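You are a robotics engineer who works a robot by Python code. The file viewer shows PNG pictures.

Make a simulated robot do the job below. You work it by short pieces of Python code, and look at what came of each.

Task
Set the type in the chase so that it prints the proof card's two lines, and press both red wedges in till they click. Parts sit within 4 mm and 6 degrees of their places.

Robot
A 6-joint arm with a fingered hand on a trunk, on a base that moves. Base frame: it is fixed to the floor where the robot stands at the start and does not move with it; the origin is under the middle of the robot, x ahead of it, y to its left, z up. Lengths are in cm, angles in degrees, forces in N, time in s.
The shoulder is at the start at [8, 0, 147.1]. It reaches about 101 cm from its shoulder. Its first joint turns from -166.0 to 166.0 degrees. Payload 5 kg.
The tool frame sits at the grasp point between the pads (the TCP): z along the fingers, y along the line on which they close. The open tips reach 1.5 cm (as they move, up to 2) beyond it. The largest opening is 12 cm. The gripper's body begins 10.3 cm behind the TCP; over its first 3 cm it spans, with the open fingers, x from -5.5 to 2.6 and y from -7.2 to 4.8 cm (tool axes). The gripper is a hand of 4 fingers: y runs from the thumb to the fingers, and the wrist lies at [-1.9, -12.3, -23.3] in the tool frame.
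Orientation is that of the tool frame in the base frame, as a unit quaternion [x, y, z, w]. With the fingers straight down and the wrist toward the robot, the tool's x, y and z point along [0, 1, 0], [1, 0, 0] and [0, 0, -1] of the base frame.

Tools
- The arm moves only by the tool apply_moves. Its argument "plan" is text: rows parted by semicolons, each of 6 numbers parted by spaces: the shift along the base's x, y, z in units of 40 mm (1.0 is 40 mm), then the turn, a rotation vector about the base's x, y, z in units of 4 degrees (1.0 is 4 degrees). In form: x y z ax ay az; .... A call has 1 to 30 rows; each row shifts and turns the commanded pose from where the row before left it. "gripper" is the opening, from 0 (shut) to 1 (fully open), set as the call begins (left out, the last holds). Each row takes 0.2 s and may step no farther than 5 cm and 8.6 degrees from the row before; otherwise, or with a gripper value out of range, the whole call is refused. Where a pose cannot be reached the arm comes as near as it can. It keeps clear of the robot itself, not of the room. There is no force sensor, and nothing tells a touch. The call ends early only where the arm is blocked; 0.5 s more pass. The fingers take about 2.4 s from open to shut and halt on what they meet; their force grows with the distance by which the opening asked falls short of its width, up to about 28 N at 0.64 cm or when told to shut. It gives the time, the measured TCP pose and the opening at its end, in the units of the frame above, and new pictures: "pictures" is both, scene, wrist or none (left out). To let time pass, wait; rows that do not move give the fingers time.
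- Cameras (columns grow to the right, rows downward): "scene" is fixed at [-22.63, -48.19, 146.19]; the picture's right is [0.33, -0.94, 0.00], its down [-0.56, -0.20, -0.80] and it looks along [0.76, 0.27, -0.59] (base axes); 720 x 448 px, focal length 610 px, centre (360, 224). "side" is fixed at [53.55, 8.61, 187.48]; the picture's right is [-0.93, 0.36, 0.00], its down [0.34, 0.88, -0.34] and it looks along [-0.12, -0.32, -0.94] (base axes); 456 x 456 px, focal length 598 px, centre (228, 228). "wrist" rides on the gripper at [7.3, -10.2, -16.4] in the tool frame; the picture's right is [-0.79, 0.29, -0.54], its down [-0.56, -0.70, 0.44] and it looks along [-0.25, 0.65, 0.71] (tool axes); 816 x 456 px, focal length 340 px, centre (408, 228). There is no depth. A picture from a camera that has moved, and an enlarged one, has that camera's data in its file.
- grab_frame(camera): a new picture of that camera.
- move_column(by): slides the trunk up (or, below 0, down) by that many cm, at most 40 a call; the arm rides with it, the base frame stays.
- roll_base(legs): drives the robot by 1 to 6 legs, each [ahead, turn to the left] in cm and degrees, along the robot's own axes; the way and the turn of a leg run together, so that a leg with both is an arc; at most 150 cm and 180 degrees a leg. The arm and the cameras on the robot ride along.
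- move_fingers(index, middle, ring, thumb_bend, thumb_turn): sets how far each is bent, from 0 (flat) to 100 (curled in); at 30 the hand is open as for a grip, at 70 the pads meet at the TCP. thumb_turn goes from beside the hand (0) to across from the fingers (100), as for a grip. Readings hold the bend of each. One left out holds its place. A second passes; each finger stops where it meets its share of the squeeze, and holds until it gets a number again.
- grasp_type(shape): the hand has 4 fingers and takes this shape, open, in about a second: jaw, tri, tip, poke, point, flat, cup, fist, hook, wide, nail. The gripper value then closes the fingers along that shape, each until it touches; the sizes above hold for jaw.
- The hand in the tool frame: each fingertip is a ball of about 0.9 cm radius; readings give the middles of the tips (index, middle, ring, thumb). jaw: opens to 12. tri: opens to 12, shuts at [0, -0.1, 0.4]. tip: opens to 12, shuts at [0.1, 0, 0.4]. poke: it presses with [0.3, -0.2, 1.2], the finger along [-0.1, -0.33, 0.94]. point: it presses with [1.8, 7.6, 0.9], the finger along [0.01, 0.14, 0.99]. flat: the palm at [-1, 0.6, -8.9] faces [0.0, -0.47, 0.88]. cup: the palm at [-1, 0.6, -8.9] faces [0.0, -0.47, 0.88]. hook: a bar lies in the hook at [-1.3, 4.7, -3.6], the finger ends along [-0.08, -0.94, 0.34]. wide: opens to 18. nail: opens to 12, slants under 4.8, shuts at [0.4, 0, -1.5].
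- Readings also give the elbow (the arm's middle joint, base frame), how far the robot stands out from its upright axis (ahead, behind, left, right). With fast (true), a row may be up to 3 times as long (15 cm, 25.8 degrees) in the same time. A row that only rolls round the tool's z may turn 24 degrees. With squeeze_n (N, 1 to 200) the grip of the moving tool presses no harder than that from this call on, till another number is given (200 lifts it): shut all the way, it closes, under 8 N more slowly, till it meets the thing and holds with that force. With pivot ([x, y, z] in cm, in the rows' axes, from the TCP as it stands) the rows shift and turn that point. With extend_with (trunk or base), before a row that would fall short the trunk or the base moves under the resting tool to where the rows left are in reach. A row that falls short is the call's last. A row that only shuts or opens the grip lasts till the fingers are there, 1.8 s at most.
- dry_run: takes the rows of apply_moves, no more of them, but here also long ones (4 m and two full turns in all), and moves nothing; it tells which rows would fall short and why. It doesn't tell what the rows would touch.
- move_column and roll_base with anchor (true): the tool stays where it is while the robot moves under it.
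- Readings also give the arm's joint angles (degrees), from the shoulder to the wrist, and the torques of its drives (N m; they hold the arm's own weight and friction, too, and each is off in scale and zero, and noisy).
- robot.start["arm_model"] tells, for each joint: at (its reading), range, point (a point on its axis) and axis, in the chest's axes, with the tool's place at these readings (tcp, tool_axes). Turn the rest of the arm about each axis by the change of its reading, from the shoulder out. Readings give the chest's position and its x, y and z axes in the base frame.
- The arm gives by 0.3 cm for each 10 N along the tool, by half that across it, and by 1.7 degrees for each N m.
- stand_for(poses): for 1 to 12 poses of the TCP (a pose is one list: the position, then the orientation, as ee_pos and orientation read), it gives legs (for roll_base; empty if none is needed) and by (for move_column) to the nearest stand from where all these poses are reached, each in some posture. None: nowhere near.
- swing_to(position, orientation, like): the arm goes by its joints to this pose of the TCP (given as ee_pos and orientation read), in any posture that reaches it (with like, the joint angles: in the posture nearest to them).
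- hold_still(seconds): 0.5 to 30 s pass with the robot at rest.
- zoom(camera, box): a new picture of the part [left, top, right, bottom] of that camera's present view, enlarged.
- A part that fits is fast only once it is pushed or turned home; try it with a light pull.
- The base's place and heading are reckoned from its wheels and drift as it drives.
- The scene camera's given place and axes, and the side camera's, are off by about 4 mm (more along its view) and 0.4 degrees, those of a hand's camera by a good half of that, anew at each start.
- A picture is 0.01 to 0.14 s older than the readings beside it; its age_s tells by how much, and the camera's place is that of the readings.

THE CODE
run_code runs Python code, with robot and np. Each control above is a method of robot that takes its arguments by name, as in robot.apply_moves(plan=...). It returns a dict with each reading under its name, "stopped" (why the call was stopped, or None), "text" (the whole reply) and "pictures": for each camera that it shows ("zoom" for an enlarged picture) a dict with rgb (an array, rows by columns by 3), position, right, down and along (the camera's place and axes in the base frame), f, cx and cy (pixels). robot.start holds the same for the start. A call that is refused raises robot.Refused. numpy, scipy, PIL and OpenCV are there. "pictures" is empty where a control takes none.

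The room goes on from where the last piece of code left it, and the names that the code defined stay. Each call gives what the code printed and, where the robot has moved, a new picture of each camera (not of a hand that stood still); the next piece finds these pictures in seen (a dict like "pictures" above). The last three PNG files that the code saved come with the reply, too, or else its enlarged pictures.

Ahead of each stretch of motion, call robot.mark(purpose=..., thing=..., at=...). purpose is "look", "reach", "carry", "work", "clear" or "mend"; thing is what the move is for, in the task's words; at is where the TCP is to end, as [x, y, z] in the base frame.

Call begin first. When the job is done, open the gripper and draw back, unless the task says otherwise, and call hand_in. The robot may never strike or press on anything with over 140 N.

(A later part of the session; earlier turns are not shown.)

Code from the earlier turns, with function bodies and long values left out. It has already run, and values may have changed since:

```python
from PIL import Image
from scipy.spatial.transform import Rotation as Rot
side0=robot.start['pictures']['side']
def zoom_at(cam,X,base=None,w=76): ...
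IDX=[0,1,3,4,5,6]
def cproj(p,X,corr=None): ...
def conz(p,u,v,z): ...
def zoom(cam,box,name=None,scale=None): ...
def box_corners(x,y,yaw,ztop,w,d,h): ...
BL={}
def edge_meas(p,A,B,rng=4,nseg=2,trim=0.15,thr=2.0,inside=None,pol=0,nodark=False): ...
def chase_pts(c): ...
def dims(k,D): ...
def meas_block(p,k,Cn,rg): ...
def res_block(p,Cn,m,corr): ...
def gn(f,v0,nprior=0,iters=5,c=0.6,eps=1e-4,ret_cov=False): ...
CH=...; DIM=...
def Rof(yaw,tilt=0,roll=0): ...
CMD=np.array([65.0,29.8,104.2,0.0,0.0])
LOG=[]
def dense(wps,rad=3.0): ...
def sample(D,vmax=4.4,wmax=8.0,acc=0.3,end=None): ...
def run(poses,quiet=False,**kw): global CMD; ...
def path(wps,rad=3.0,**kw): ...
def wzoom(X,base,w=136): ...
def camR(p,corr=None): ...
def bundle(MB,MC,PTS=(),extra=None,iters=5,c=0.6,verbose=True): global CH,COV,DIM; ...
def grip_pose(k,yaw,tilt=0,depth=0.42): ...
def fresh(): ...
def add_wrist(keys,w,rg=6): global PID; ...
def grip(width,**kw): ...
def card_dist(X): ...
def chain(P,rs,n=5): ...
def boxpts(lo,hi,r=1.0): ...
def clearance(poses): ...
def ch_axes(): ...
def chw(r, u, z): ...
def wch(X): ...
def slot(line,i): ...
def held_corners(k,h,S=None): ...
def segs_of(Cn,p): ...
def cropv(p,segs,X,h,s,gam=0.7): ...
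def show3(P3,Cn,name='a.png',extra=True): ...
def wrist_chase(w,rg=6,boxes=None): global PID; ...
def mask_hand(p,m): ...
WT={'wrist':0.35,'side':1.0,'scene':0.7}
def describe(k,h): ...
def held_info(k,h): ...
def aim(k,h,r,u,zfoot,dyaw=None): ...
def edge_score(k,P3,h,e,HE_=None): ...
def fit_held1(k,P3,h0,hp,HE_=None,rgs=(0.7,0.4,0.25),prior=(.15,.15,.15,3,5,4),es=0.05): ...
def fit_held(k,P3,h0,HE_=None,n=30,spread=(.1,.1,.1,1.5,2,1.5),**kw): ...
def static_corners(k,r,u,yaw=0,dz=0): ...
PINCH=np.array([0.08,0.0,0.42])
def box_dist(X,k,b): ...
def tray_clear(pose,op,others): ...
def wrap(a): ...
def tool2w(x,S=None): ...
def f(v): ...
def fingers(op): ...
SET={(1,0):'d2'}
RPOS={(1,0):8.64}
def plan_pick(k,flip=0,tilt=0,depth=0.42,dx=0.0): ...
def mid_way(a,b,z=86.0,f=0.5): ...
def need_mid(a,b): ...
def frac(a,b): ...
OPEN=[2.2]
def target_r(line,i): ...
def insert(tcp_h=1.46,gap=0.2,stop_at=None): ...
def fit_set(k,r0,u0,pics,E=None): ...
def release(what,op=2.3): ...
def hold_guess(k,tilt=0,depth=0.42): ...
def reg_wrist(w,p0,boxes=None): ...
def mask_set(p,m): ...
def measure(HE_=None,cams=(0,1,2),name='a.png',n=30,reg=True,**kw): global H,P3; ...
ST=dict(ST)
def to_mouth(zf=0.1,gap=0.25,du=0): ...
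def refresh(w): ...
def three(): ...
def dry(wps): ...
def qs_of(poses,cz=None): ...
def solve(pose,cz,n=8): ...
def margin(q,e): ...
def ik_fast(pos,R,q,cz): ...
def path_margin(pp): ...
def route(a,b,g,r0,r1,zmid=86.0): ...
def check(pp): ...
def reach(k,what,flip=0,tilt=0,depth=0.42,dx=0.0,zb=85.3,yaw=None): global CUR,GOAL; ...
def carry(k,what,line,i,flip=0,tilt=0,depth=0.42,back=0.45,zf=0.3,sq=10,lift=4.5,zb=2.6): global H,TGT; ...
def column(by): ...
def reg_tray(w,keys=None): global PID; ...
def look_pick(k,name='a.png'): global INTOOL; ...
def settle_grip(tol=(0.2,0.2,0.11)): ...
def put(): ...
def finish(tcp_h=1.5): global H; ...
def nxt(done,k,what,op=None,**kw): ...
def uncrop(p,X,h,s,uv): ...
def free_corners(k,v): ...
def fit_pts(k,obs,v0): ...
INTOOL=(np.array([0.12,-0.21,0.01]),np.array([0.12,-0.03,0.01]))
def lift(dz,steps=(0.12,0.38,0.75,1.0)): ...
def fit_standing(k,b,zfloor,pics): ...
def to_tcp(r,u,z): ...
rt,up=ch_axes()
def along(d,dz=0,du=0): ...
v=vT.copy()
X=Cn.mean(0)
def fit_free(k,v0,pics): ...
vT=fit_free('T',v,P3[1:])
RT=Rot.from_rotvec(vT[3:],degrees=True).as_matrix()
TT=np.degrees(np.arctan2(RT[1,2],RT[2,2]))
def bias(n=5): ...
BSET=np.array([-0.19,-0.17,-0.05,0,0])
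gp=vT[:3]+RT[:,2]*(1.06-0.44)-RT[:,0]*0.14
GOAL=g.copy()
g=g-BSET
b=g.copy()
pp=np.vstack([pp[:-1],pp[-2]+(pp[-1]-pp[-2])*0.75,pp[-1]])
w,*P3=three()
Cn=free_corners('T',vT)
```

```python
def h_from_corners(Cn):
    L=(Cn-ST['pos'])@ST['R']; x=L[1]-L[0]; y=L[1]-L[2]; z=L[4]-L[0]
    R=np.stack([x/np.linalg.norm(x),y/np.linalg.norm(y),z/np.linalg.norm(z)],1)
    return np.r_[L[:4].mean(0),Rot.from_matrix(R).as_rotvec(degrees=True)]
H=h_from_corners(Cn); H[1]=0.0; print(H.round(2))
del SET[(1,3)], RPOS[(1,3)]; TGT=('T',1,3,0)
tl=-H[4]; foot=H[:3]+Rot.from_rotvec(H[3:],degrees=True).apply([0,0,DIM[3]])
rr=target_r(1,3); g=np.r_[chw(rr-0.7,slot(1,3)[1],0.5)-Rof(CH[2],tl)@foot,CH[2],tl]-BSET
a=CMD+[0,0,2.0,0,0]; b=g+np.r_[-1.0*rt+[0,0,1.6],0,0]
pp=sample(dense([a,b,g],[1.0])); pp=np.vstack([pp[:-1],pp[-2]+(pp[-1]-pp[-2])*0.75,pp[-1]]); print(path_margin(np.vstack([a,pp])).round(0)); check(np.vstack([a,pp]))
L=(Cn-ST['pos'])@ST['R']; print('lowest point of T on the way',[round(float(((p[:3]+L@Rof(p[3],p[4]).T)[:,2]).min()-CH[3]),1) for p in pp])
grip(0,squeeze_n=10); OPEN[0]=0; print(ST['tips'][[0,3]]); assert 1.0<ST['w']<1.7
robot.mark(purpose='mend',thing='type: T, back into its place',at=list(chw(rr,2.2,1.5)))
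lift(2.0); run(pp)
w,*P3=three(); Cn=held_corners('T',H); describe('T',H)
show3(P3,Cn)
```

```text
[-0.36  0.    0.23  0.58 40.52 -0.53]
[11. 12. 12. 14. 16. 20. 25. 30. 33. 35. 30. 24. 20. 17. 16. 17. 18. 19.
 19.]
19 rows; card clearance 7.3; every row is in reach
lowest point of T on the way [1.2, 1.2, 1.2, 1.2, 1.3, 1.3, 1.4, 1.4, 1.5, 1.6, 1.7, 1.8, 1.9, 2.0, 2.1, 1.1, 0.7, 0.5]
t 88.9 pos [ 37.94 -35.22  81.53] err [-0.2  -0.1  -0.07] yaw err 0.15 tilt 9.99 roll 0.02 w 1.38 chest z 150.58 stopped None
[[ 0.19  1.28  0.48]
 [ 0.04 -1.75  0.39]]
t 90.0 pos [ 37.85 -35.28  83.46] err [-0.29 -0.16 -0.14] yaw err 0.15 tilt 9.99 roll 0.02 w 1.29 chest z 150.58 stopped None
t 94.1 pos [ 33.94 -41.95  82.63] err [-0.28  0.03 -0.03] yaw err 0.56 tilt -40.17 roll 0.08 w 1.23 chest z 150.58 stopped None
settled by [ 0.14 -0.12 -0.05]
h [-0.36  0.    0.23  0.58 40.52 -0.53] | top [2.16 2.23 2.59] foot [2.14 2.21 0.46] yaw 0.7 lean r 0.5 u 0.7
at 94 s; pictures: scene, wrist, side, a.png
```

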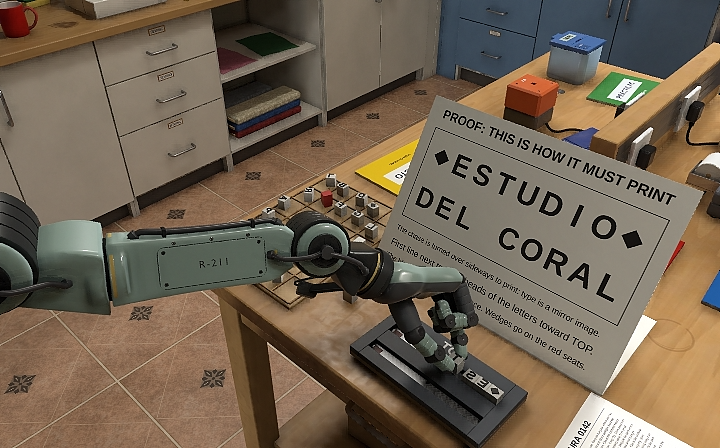

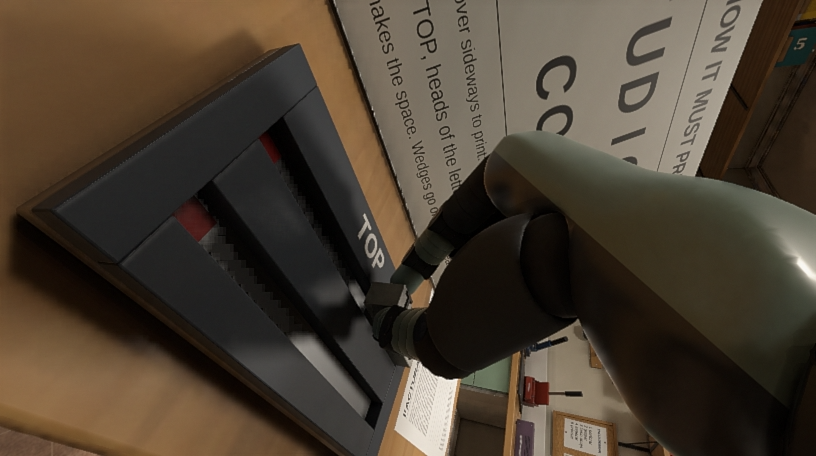

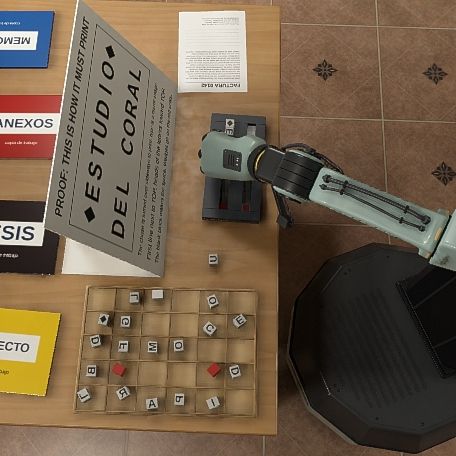

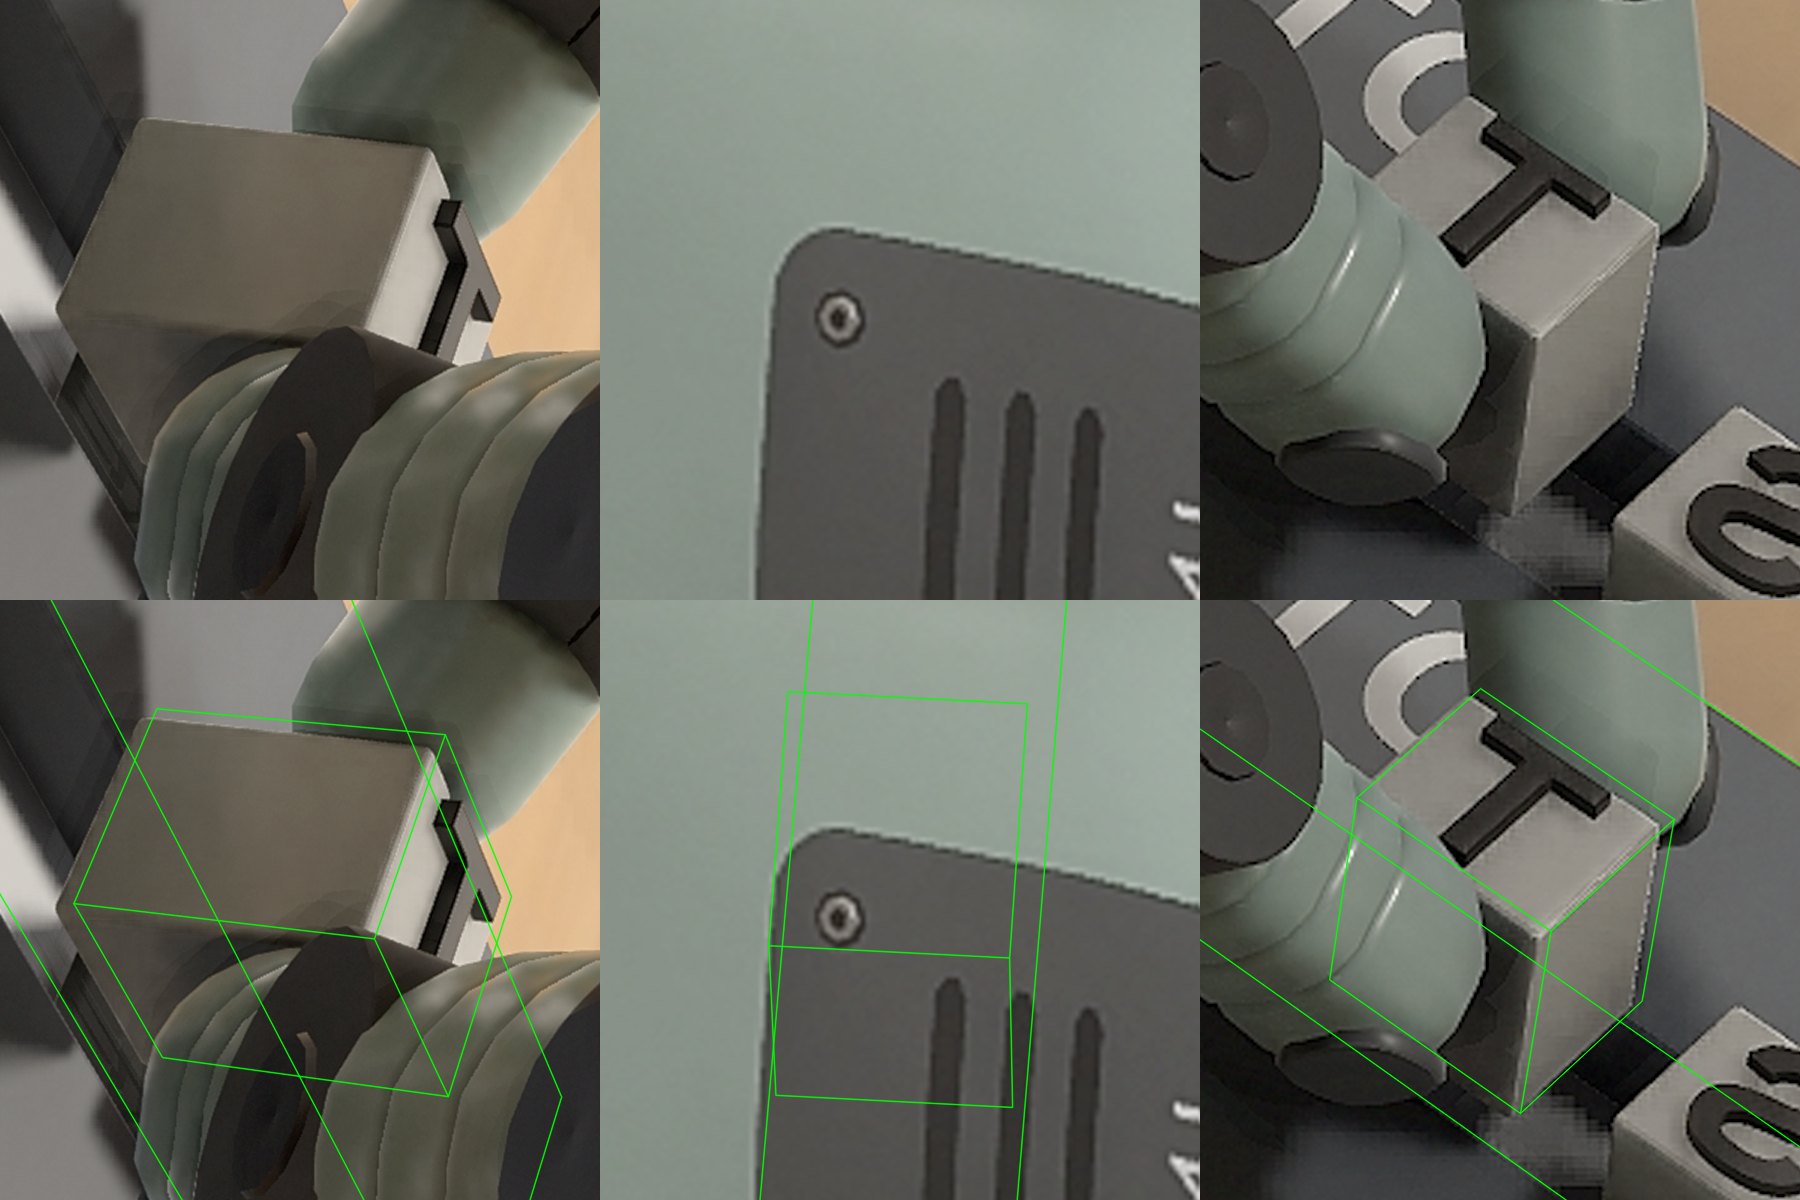

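```python
HET={'wrist':[(1,2,.1,.9,2),(1,5,.1,.9,3),(5,6,.1,.9,3),(2,6,.2,.9,2),(6,7,.05,.7,2),(0,3,.05,.35,1)],
     'scene':[(0,3,.1,.9,2),(0,4,.1,.9,3),(4,7,.1,.9,3),(3,7,.1,.9,2),(1,2,.1,.7,2),(0,1,.03,.25,1),(3,2,.03,.25,1),(7,6,.03,.3,1)]}
def auto_boxes(w):
    out=[]
    for r_,u_ in [(-10,3),(-10,-2.5),(-5,1),(-1,-2.5),(5,-3.5),(-4,5)]:
        X=chw(r_,u_,0)
        if (X-w['position'])@w['along']<4: continue
        u,v=cproj(w,X)
        if -40<u<856 and -30<v<486:
            l=int(min(max(u-102,0),612)); t=int(min(max(v-57,0),342)); out.append([l,t,l+204,t+114])
    return out
def measure(HE_=None,cams=(0,1,2),name='a.png',n=24,reg=True,**kw):
    global H,P3
    w,*P3=three(); k=TGT[0]
    if reg: reg_wrist(w,P3[0],auto_boxes(w))
    H=fit_held(k,[P3[c] for c in cams],H,HE_,n=n,es=0.025 if reg else 0.05,**kw); describe(k,H); print('target r %.2f u %.2f'%(target_r(*TGT[1:3]),slot(*TGT[1:3])[1]),'TCP above chase %.2f'%(ST['pos'][2]-CH[3]))
    Cn=held_corners(k,H); X=Cn.mean(0)
    Image.fromarray(np.hstack([cropv(p,segs_of(Cn,p)+chase_pts(CH)[4:],X,hh,s) for p,hh,s in zip(P3,(200,75,100),(1.2,3.2,2.4))])).save(name)
H[:3]+=[0.03,-0.1,0.04]; measure(HET,(0,2),n=30)
```

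```text
pose fix [-0.07  0.02  0.1  -0.03 -0.08 -0.06] n 64 med 0.11
score 0.78, agree 15/30, med res 0.15 n 28, wrist offset [-0.02  0.01 -0.02]
h [-0.3  -0.09  0.27  0.28 40.68 -0.57] | top [2.15 2.07 2.62] foot [2.13 2.06 0.5 ] yaw 0.8 lean r 0.7 u 0.3
target r 2.94 u 2.20 TCP above chase 2.64
at 94 s; pictures: a.png
```

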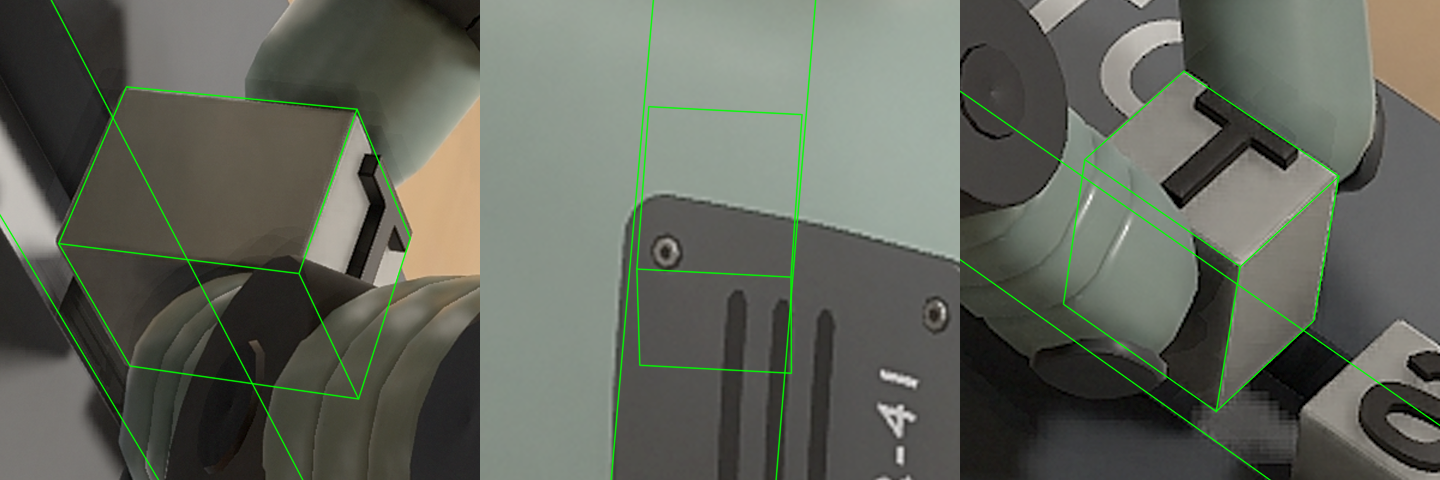

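```python
to_mouth(0.13,0.3); measure(HET,(0,2),spread=(.06,.06,.06,1,1,1))
```

```text
t 94.8 pos [ 33.84 -42.61  82.22] err [-0.29 -0.11 -0.07] yaw err 0.22 tilt -40.33 roll 0.40 w 1.23 chest z 150.58 stopped None
settled by [0.03 0.01 0.1 ]
pose fix [ 0.01  0.05 -0.03  0.13 -0.03 -0.19] n 66 med 0.17
score 0.75, agree 22/24, med res 0.24 n 27, wrist offset [-0.03  0.01 -0.02]
h [-0.3  -0.08  0.27 -0.26 41.   -0.2 ] | top [2.66 2.17 2.24] foot [2.63 2.16 0.11] yaw -0.4 lean r 0.8 u 0.2
target r 2.94 u 2.20 TCP above chase 2.25
at 95 s; pictures: scene, wrist, side, a.png
```

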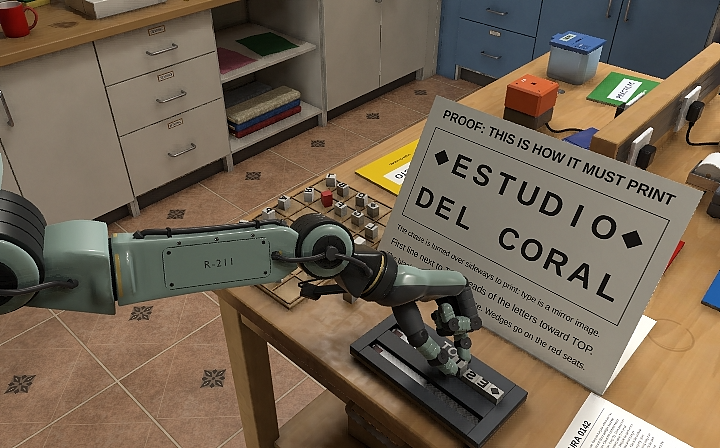

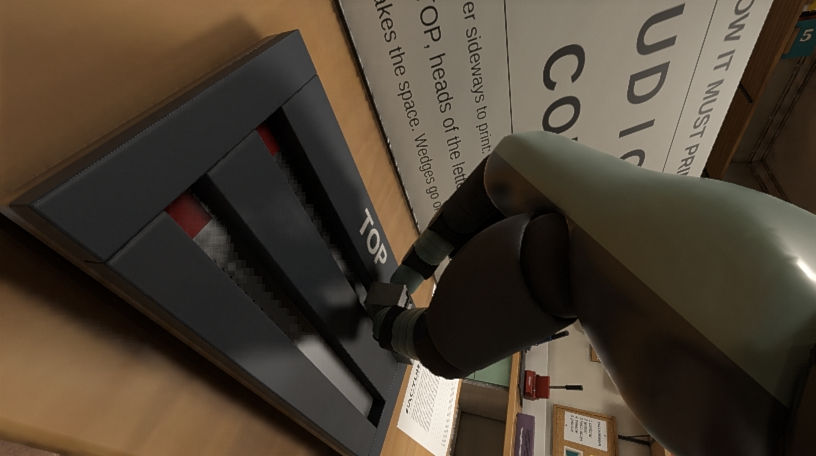

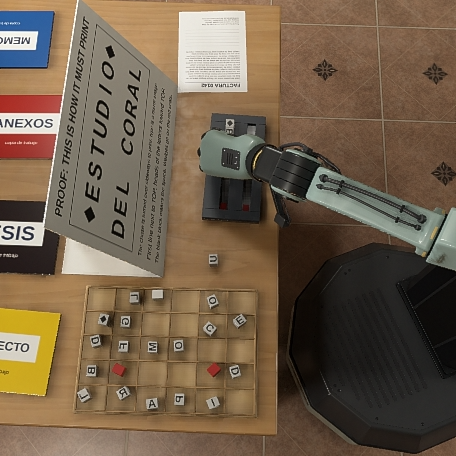

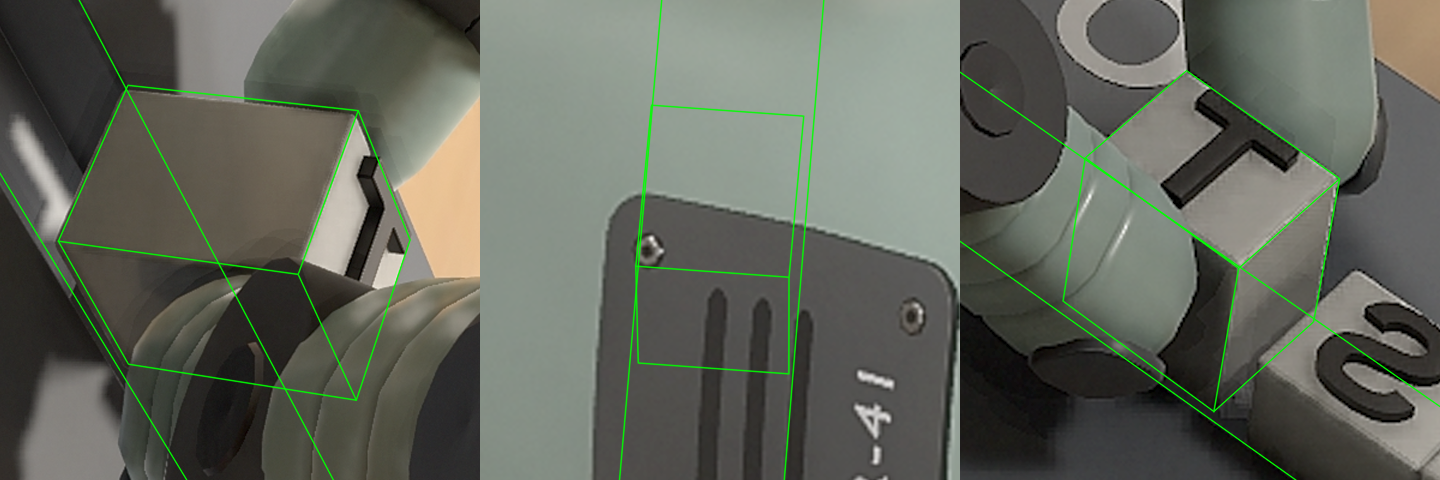

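```python
insert(tcp_h=1.52)
HET2={'wrist':[(1,2,.1,.9,2),(1,5,.1,.9,3),(5,6,.1,.4,1),(2,6,.2,.6,2),(0,3,.05,.35,1)],
     'scene':[(0,3,.1,.9,2),(3,7,.1,.5,2),(1,2,.1,.7,2),(0,1,.03,.25,1),(3,2,.03,.25,1)]}
measure(HET2,(0,2),spread=(.06,.06,.06,1,1,1),n=18); print(ST['tq'])
```

```text
t 95.9 pos [ 33.8  -42.86  81.65] err [-0.22 -0.06  0.09] yaw err 0.14 tilt -40.50 roll 0.33 w 1.21 chest z 150.58 stopped None
settled by [-0.02 -0.04  0.06]
pose fix [ 0.04  0.08 -0.06  0.13 -0.05 -0.11] n 56 med 0.17
score 0.83, agree 6/18, med res 0.17 n 17, wrist offset [-0.  0. -0.]
h [-0.3  -0.11  0.27 -1.08 40.79 -2.53] | top [2.93 2.22 1.6 ] foot [ 2.91  2.21 -0.53] yaw 2.0 lean r 0.6 u 0.1
target r 2.94 u 2.20 TCP above chase 1.61
[ 0.83 12.99  1.44 10.49  0.16  1.65  0.25]
at 96 s; pictures: scene, wrist, side, a.png
```

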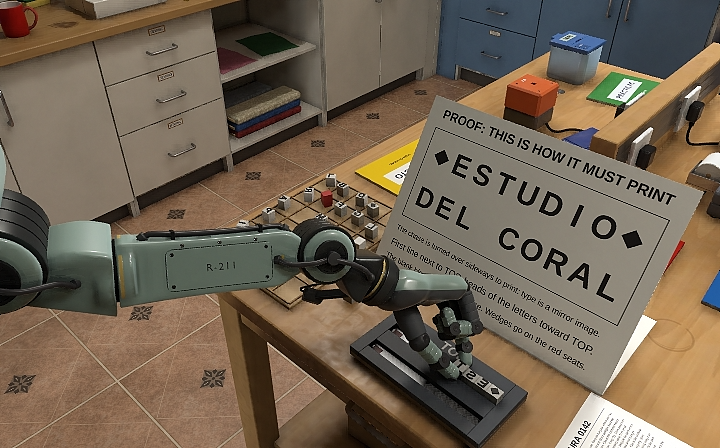

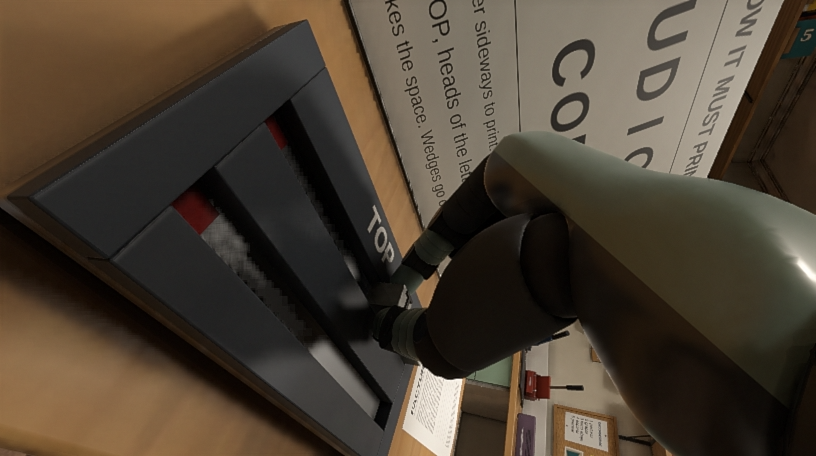

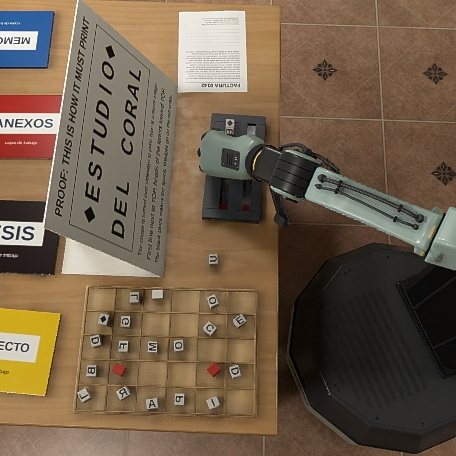

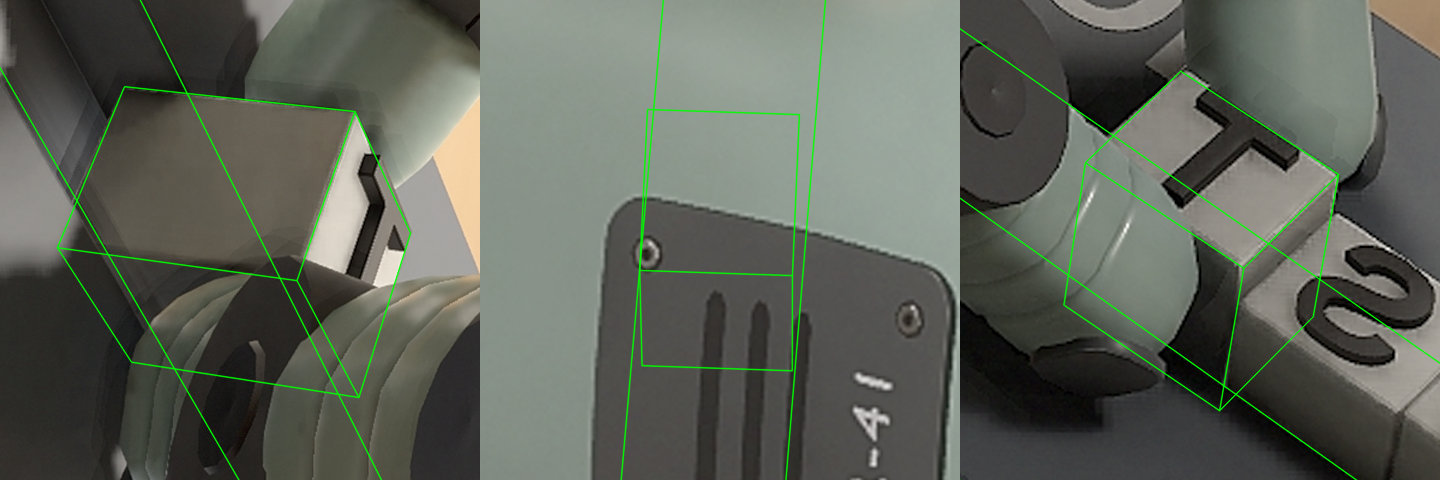

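```python
def fit_set(k,r0,u0,pics,E=None):
    E=E or {'side':[(1,2,.1,.9,2),(5,6,.1,.9,2),(0,1,.1,.9,2),(3,2,.1,.9,2)],'scene':[(0,1,.1,.9,2),(3,2,.1,.9,2),(1,2,.1,.9,2)]}
    cs=lambda v: static_corners(k,v[0],v[1],v[2],v[3]); out=[]
    for dr,du in [(0,0),(.06,0),(-.06,0),(0,.05),(0,-.05)]:
        v0=np.array([r0,u0,0.,0.]); v=v0+[dr,du,0,0]
        for rg in (0.5,0.3):
            Cn=cs(v); M=[]
            for p in pics:
                ms=[]; ppm=p['f']/np.linalg.norm(Cn[0]-p['position'])/10
                for i,j,s0,s1,n in E[p['cam']]:
                    for s,uv,nn,g in edge_meas(p,Cn[i]+s0*(Cn[j]-Cn[i]),Cn[i]+s1*(Cn[j]-Cn[i]),max(1.5,round(rg*ppm*2)/2),n,0.0,thr=1.5):
                        ms.append((i,j,s0+s*(s1-s0),uv[0],uv[1],nn[0],nn[1],min(1,g/8)))
                M.append((p,np.array(ms).reshape(-1,8)))
            v,r=gn(lambda v:np.r_[np.concatenate([res_block(p,cs(v),m,None)*WT[p['cam']] for p,m in M]),(v-v0)/[.2,.06,2,.03]*0.5],v,4,6)
        out.append((sum(np.sum(m[:,7]) for p,m in M)-np.sum(np.minimum(r**2,1)),v,np.median(abs(r))))
    out.sort(key=lambda o:-o[0]); return out[0][1:]
def release(what,op=2.3,cam='side',dz=2.4):
    k,line,i,flip=TGT; t,b,yaw=held_info(k,H)
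    assert b[2]<-0.3,'not in the channel'
    robot.mark(purpose='clear',thing=what,at=list(CMD[:3]+[0,0,dz]))
    grip(op); OPEN[0]=op
    lift(dz)
    X=chw(b[0],b[1],0.5); P=[zoom_at('side',X),zoom_at('scene',X)]
    v,e=fit_set(k,(t[0]+b[0])/2,slot(line,i)[1],[p for p in P if p['cam']==cam]); print('set',k,v.round(2),'res %.2f'%e)
    SET[(line,i)]=k; RPOS[(line,i)]=v[0]
    Cn=static_corners(k,*v); X=Cn.mean(0)
    Image.fromarray(np.hstack([cropv(p,segs_of(Cn,p),X,hh,s) for p,hh,s in zip(P,(100,133),(1.8,1.354))])).save('r.png')
release('type: T',2.4,'scene')
```

```text
t 97.4 pos [ 33.79 -42.85  81.61] err [-0.23 -0.05  0.05] yaw err 0.22 tilt -40.33 roll 0.40 w 2.47 chest z 150.58 stopped None
t 98.6 pos [ 33.83 -42.81  83.86] err [-0.19 -0.01 -0.1 ] yaw err 0.22 tilt -40.33 roll 0.40 w 2.53 chest z 150.58 stopped None
set T [ 2.92  2.18 -0.08 -0.  ] res 0.15
at 99 s; pictures: scene, wrist, side, r.png
```

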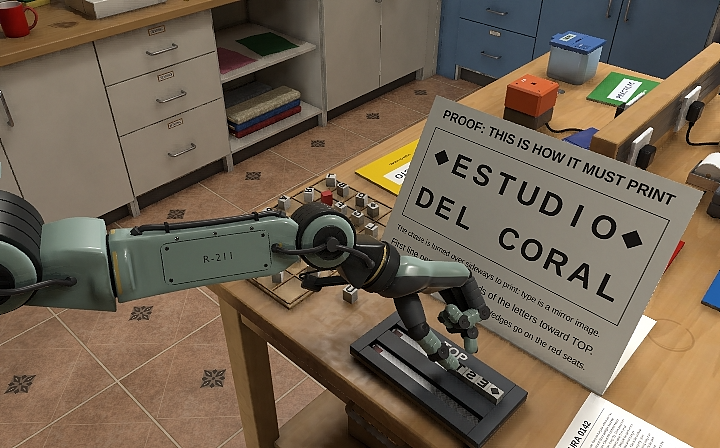

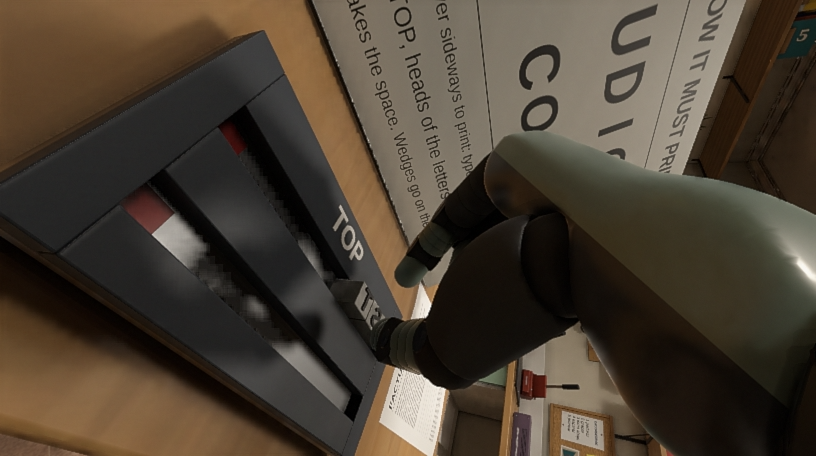

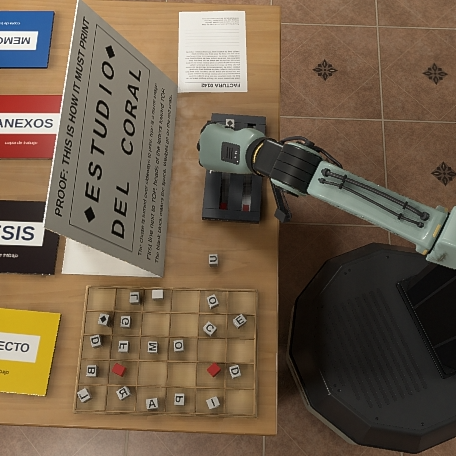

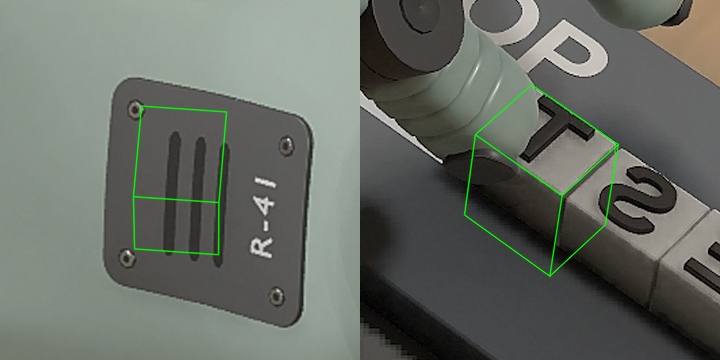

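```python
FLOOR={'U':78.25}
def bc(k,b,D):
    w_,d_,h_=dims(k,D); return box_corners(b[0],b[1],b[2],FLOOR.get(k,D[0])+h_,w_,d_,h_)
BL['U']=np.array([44.25,-23.03,-17.41,78.25+DIM[3]])
BPICK=np.array([-0.2,-0.18,-0.07,0,0]); BSET=np.array([-0.2,-0.1,-0.05,0,0])
def reach(k,what,flip=0,tilt=0,depth=0.42,dx=0.0,zb=85.0):
    global CUR,GOAL
    g,op=plan_pick(k,flip,tilt,depth,dx); CUR=k
    GOAL=g.copy(); g=g-BPICK
    b=g.copy(); b[2]=zb
    a=CMD+(b-CMD)*0.08; a[2]=max(CMD[2]+1.2,85.2)
    pp=route(a,b,g,2.0,2.2 if zb>84.5 else 1.2); check(pp)
    robot.mark(purpose='reach',thing=what,at=list(g[:3]))
    kw={} if abs(op-OPEN[0])<0.25 else {'gripper':op/12}
    if kw: OPEN[0]=op
    run(pp,**kw)
_lp=look_pick
def look_pick(k):
    global BPICK
    w=_lp(k); BPICK[:3]=0.6*BPICK[:3]+0.4*(ST['pos']-CMD[:3]); return w
reach('U','type: U',zb=84.6); w=look_pick('U')
```

```text
U open 2.3 dy 0.00 clear 0.36 [(6.16, 'O1'), (7.05, 'sp')]
via [] joint margin 15
11 rows; card clearance 5.4; every row is in reach
t 101.1 pos [ 44.24 -23.    80.43] err [-0.19 -0.07 -0.01] yaw err 0.48 tilt -0.09 roll 0.07 w 2.55 chest z 150.58 stopped None
pose fix [-0.11  0.02  0.02 -0.1   0.03  0.  ] ['E2', 'w1', 'C', 'O1', 'O2'] 
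sort top in tool [ 0.14 -0.06  0.1 ] wanted [ 0.08 -0.    0.  ] model shift [0.04 0.1  0.02] tips [[0.1, 2.07, 0.56], [-0.02, -2.26, 0.32]]
at 101 s; pictures: scene, wrist, side, a.png
```

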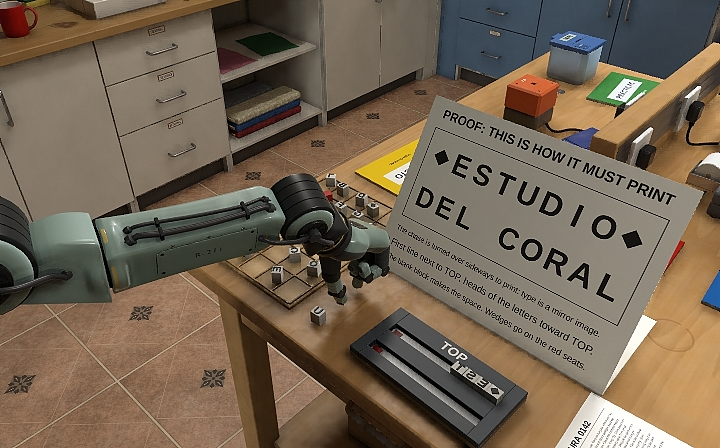

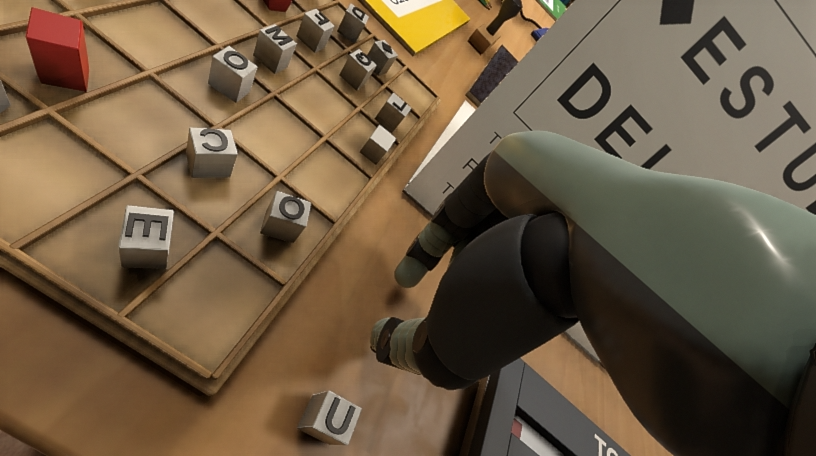

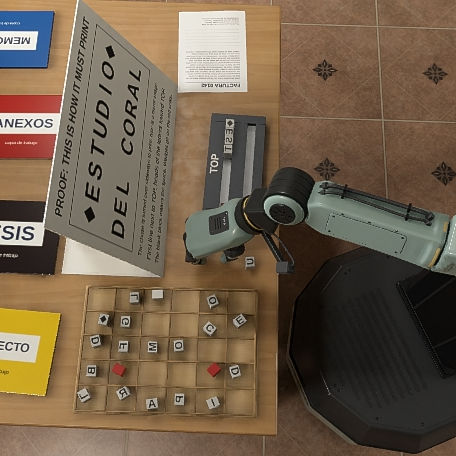

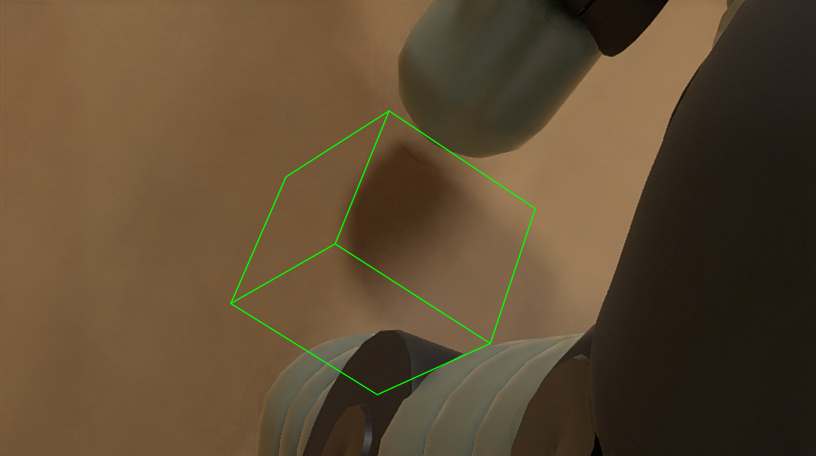

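```python
Xu=conz(side0,249.5,262,80.37); pics=[zoom_at('side',Xu),zoom_at('scene',Xu)]
best=None
for yw in (-30,-22,-14,-6):
  for dx in (-.15,0,.15):
    for dy in (-.15,0,.15):
        v,CU,e=fit_standing('U',np.array([Xu[0]+dx,Xu[1]+dy,yw]),78.25,pics)
        n=sum(len(meas_block(p,'U',CU,1.5)) for p in pics)
        if best is None or n-10*e>best[0]: best=(n-10*e,v,CU,e)
_,vU,CU,e=best; print(vU.round(2),e)
Image.fromarray(np.hstack([cropv(p,segs_of(CU,p),CU.mean(0),75,3.2) for p in pics])).save('b.png')
BL['U']=np.array([vU[0],vU[1],vU[2],vU[3]+DIM[3]]); FLOOR['U']=vU[3]
for tl in (0,10,20,-15):
    g=grip_pose('U',vU[2],tl); print(tl,[round(margin(*solve(g+[0,0,z,0,0],150.58))) for z in (0,3,5)],solve(g,150.58)[0][IDX].round(0),dry([CMD+[0,0,3,0,0],g+[0,0,3,0,0],g,g+[0,0,5,0,0]])[:120])
c0=LOG[-2][0]; g=LOG[-1][0]; b=g.copy(); b[2]=84.6; a=c0+(b-c0)*0.08; a[2]=max(c0[2]+1.2,85.2)
pp=sample(dense([c0,a,b,g],[2.0,2.2])); np.set_printoptions(suppress=True); print((pp-g).round(2)); 
q=LOG[-2][1]['q'].copy()
for p in pp:
    q,e=ik_fast(p[:3],Rof(p[3],p[4]),q,150.58); print(q[IDX].round(1))
```

```text
[ 38.01 -20.11 -17.44  78.08] 0.20469987307947404
0 [0, -2, -2] [ 46. -17. 101.  21. -53. -37.] every row is in reach
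10 [6, 5, 4] [ 54. -14.  98.  32. -61. -43.] every row is in reach
20 [-112, 12, 11] [-120.  -73.   92.  -51.  -52.  188.] every row is in reach
-15 [-7, -8, -9] [ 33. -20. 103.  -3. -44. -19.] would fall short: row 2, 3, 4 (row 2: the arm would meet the robot's body; short by 2.2 cm and 5.0 degrees; the last pos
[[-10.09 -19.28   3.98  -8.47 -39.31]
 [ -9.26 -17.68   4.69  -7.77 -36.05]
 [ -7.83 -14.96   4.65  -6.57 -30.5 ]
 [ -6.07 -11.6    4.54  -5.1  -23.64]
 [ -4.31  -8.24   4.43  -3.62 -16.79]
 [ -2.55  -4.87   4.32  -2.14  -9.94]
 [ -0.79  -1.51   4.21  -0.66  -3.08]
 [ -0.    -0.01   2.31  -0.    -0.01]
 [  0.     0.     0.58   0.     0.  ]
 [  0.     0.     0.     0.     0.  ]]
[ 49.9  -6.9  93.3 -20.9 -37.5 -26.8]
[ 49.1  -7.7  96.4 -16.4 -41.  -28.7]
[ 47.8  -8.4  98.9 -10.4 -44.9 -30. ]
[ 46.3  -8.9 101.   -3.8 -49.2 -30.5]
[ 44.9  -9.1 102.2   2.3 -53.  -30.3]
[ 43.5  -9.  102.6   8.2 -56.3 -29.5]
[ 42.   -8.7 102.3  13.8 -58.9 -28.4]
[ 41.3  -8.2  98.5  16.9 -56.9 -28.9]
[ 41.3  -7.9  95.3  17.5 -54.1 -30. ]
[ 41.3  -7.8  94.2  17.7 -53.2 -30.4]
at 101 s; pictures: scene, wrist, side, b.png
```

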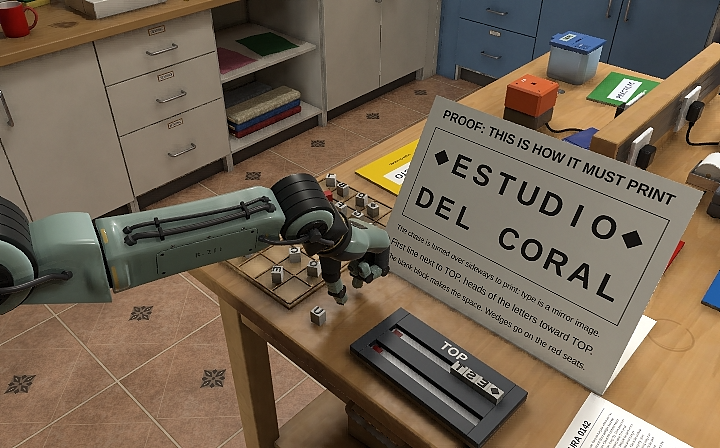

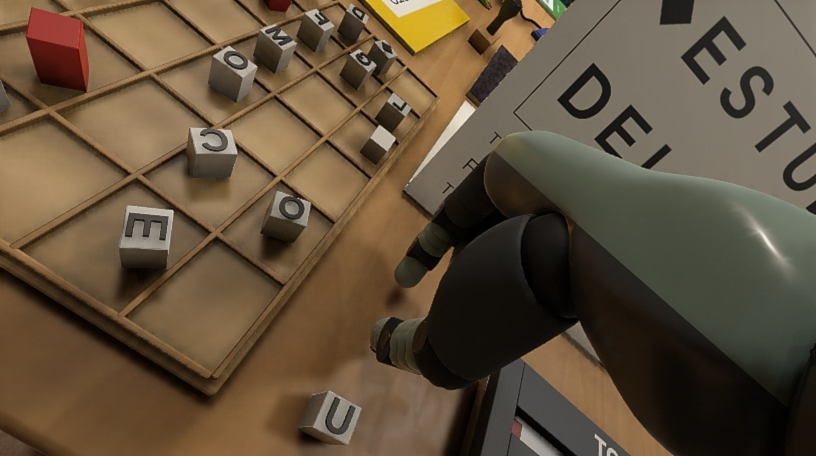

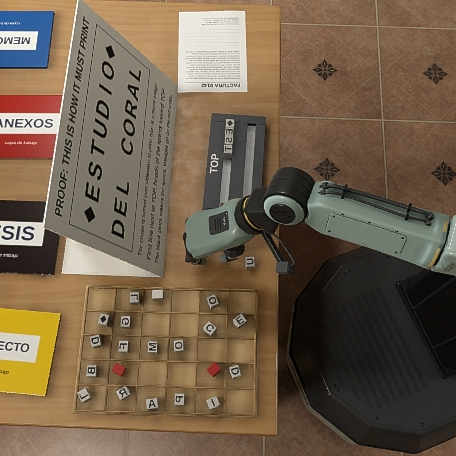

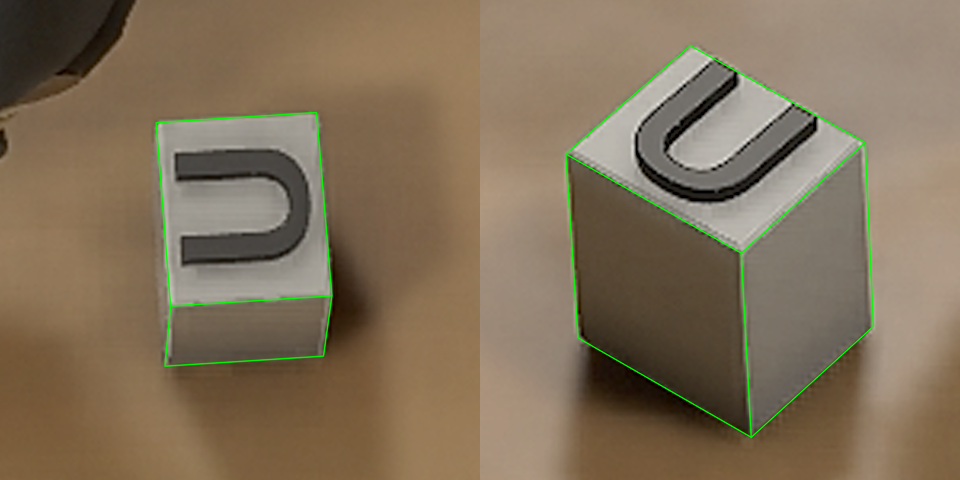

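```python
_lp0=_lp
def look_pick(k):
    global BPICK
    w=_lp0(k); BPICK[:3]=0.6*BPICK[:3]+0.4*(ST['pos']-CMD[:3])
    p=zoom('wrist',[328,262,464,338]); L=INTOOL[0]
    Cn=bc(k,BL[k],DIM); m=meas_block(p,k,Cn,14); strong=(m[:,7]>0.8).sum() if len(m) else 0
    print('strong edges',strong); 
    if strong<7: raise RuntimeError('sort not seen between the pads')
    return w
g,op=plan_pick('U',0,10); GOAL=g.copy(); CUR='U'; g=g-BPICK
a=CMD.copy(); a[2]=83.4; b=g.copy(); b[2]=83.4
pp=path([a,b,g],1.3,vmax=3.0); pp=np.vstack([pp[:-1],pp[-2]+(pp[-1]-pp[-2])*0.75,pp[-1]]); check(pp)
robot.mark(purpose='mend',thing='type: U, found shifted on the table',at=list(g[:3]))
run(pp); w=look_pick('U')
```

```text
U open 2.3 dy 0.00 clear 0.36 [(6.26, 'O1'), (8.91, 'E2')]
9 rows; card clearance 5.6; every row is in reach
t 103.0 pos [ 37.8  -20.23  80.14] err [-0.33 -0.15 -0.08] yaw err 0.47 tilt 9.84 roll -0.01 w 2.55 chest z 150.58 stopped None
pose fix [ 0.   -0.12  0.   -0.05  0.03 -0.03] ['D2', 'E2', 'w1', 'C', 'O1'] 
sort top in tool [0.11 0.03 0.06] wanted [ 0.15 -0.    0.01] model shift [-0.   -0.02 -0.77] tips [[0.1, 2.07, 0.56], [-0.02, -2.26, 0.32]]
strong edges 10
at 103 s; pictures: scene, wrist, side, a.png
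```

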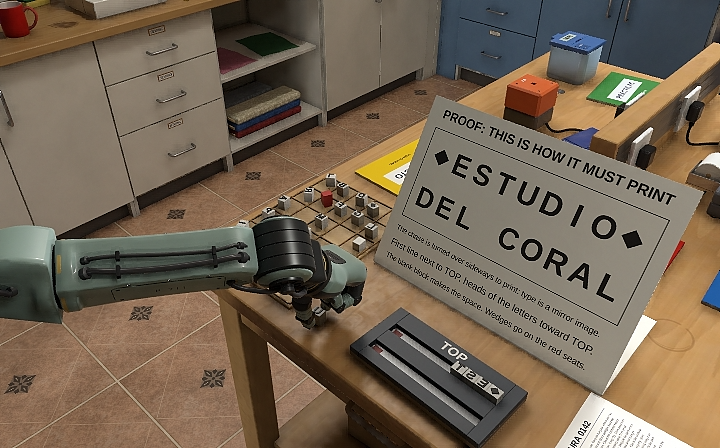

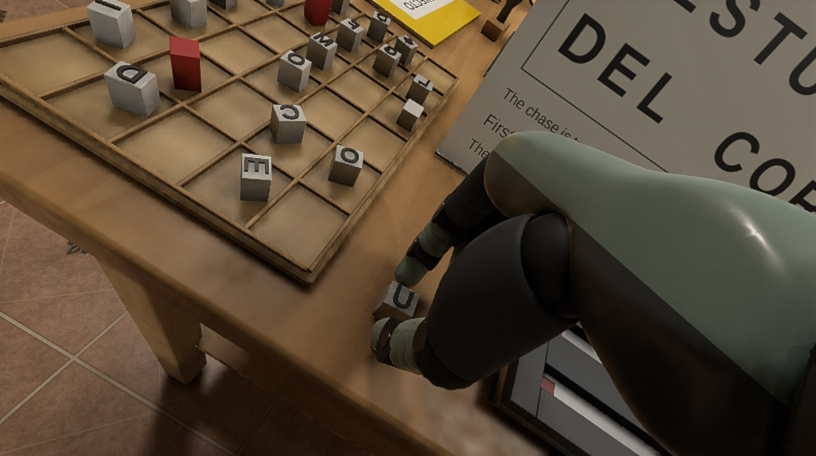

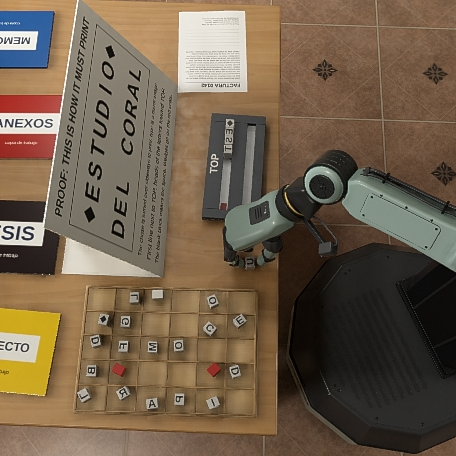

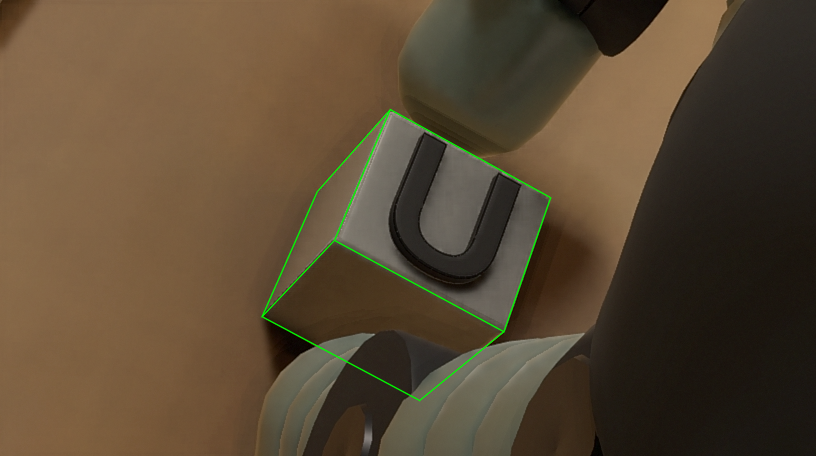

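```python
def hold_guess(k,tilt=0,depth=0.42):
    t=INTOOL[0]; return np.r_[t[0]-0.02,0.4*t[1],t[2]-0.01,0.4,-tilt,-1.0]
def settle_grip(tol=(0.22,0.22,0.12)):
    global INTOOL
    t,X0=INTOOL; d=t-X0-[0,0,0.03]
    if np.any(np.abs(d)>tol):
        g=CMD.copy(); g[:3]+=Rof(*CMD[3:])@d; run([g]); INTOOL=(X0+[0,0,0.03],X0)
def hover_done():
    global BSET
    BSET[:3]=0.6*BSET[:3]+0.4*(ST['pos']-CMD[:3])
settle_grip(); carry('U','type: U',1,4,tilt=10); measure(); hover_done()
```

```text
via [] joint margin 4
11 rows; card clearance 7.9; every row is in reach
t 104.5 pos [ 37.8  -20.23  80.1 ] err [-0.33 -0.15 -0.12] yaw err 0.47 tilt 9.84 roll -0.01 w 1.44 chest z 150.58 stopped None
t 107.1 pos [ 34.49 -41.11  82.55] err [-0.22 -0.12  0.  ] yaw err 0.42 tilt 10.29 roll -0.20 w 1.37 chest z 150.58 stopped None
settled by [ 0.13 -0.1   0.04]
pose fix [-0.04  0.05 -0.    0.02 -0.04  0.03] n 82 med 0.11
score 0.86, agree 14/24, med res 0.22 n 30, wrist offset [-0.01  0.01 -0.  ]
h [  0.14  -0.03   0.02   0.75 -10.58  -2.42] | top [0.55 2.26 2.55] foot [0.56 2.25 0.43] yaw 1.9 lean r -0.2 u 0.3
target r 1.02 u 2.20 TCP above chase 2.55
at 107 s; pictures: scene, wrist, side, a.png
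```

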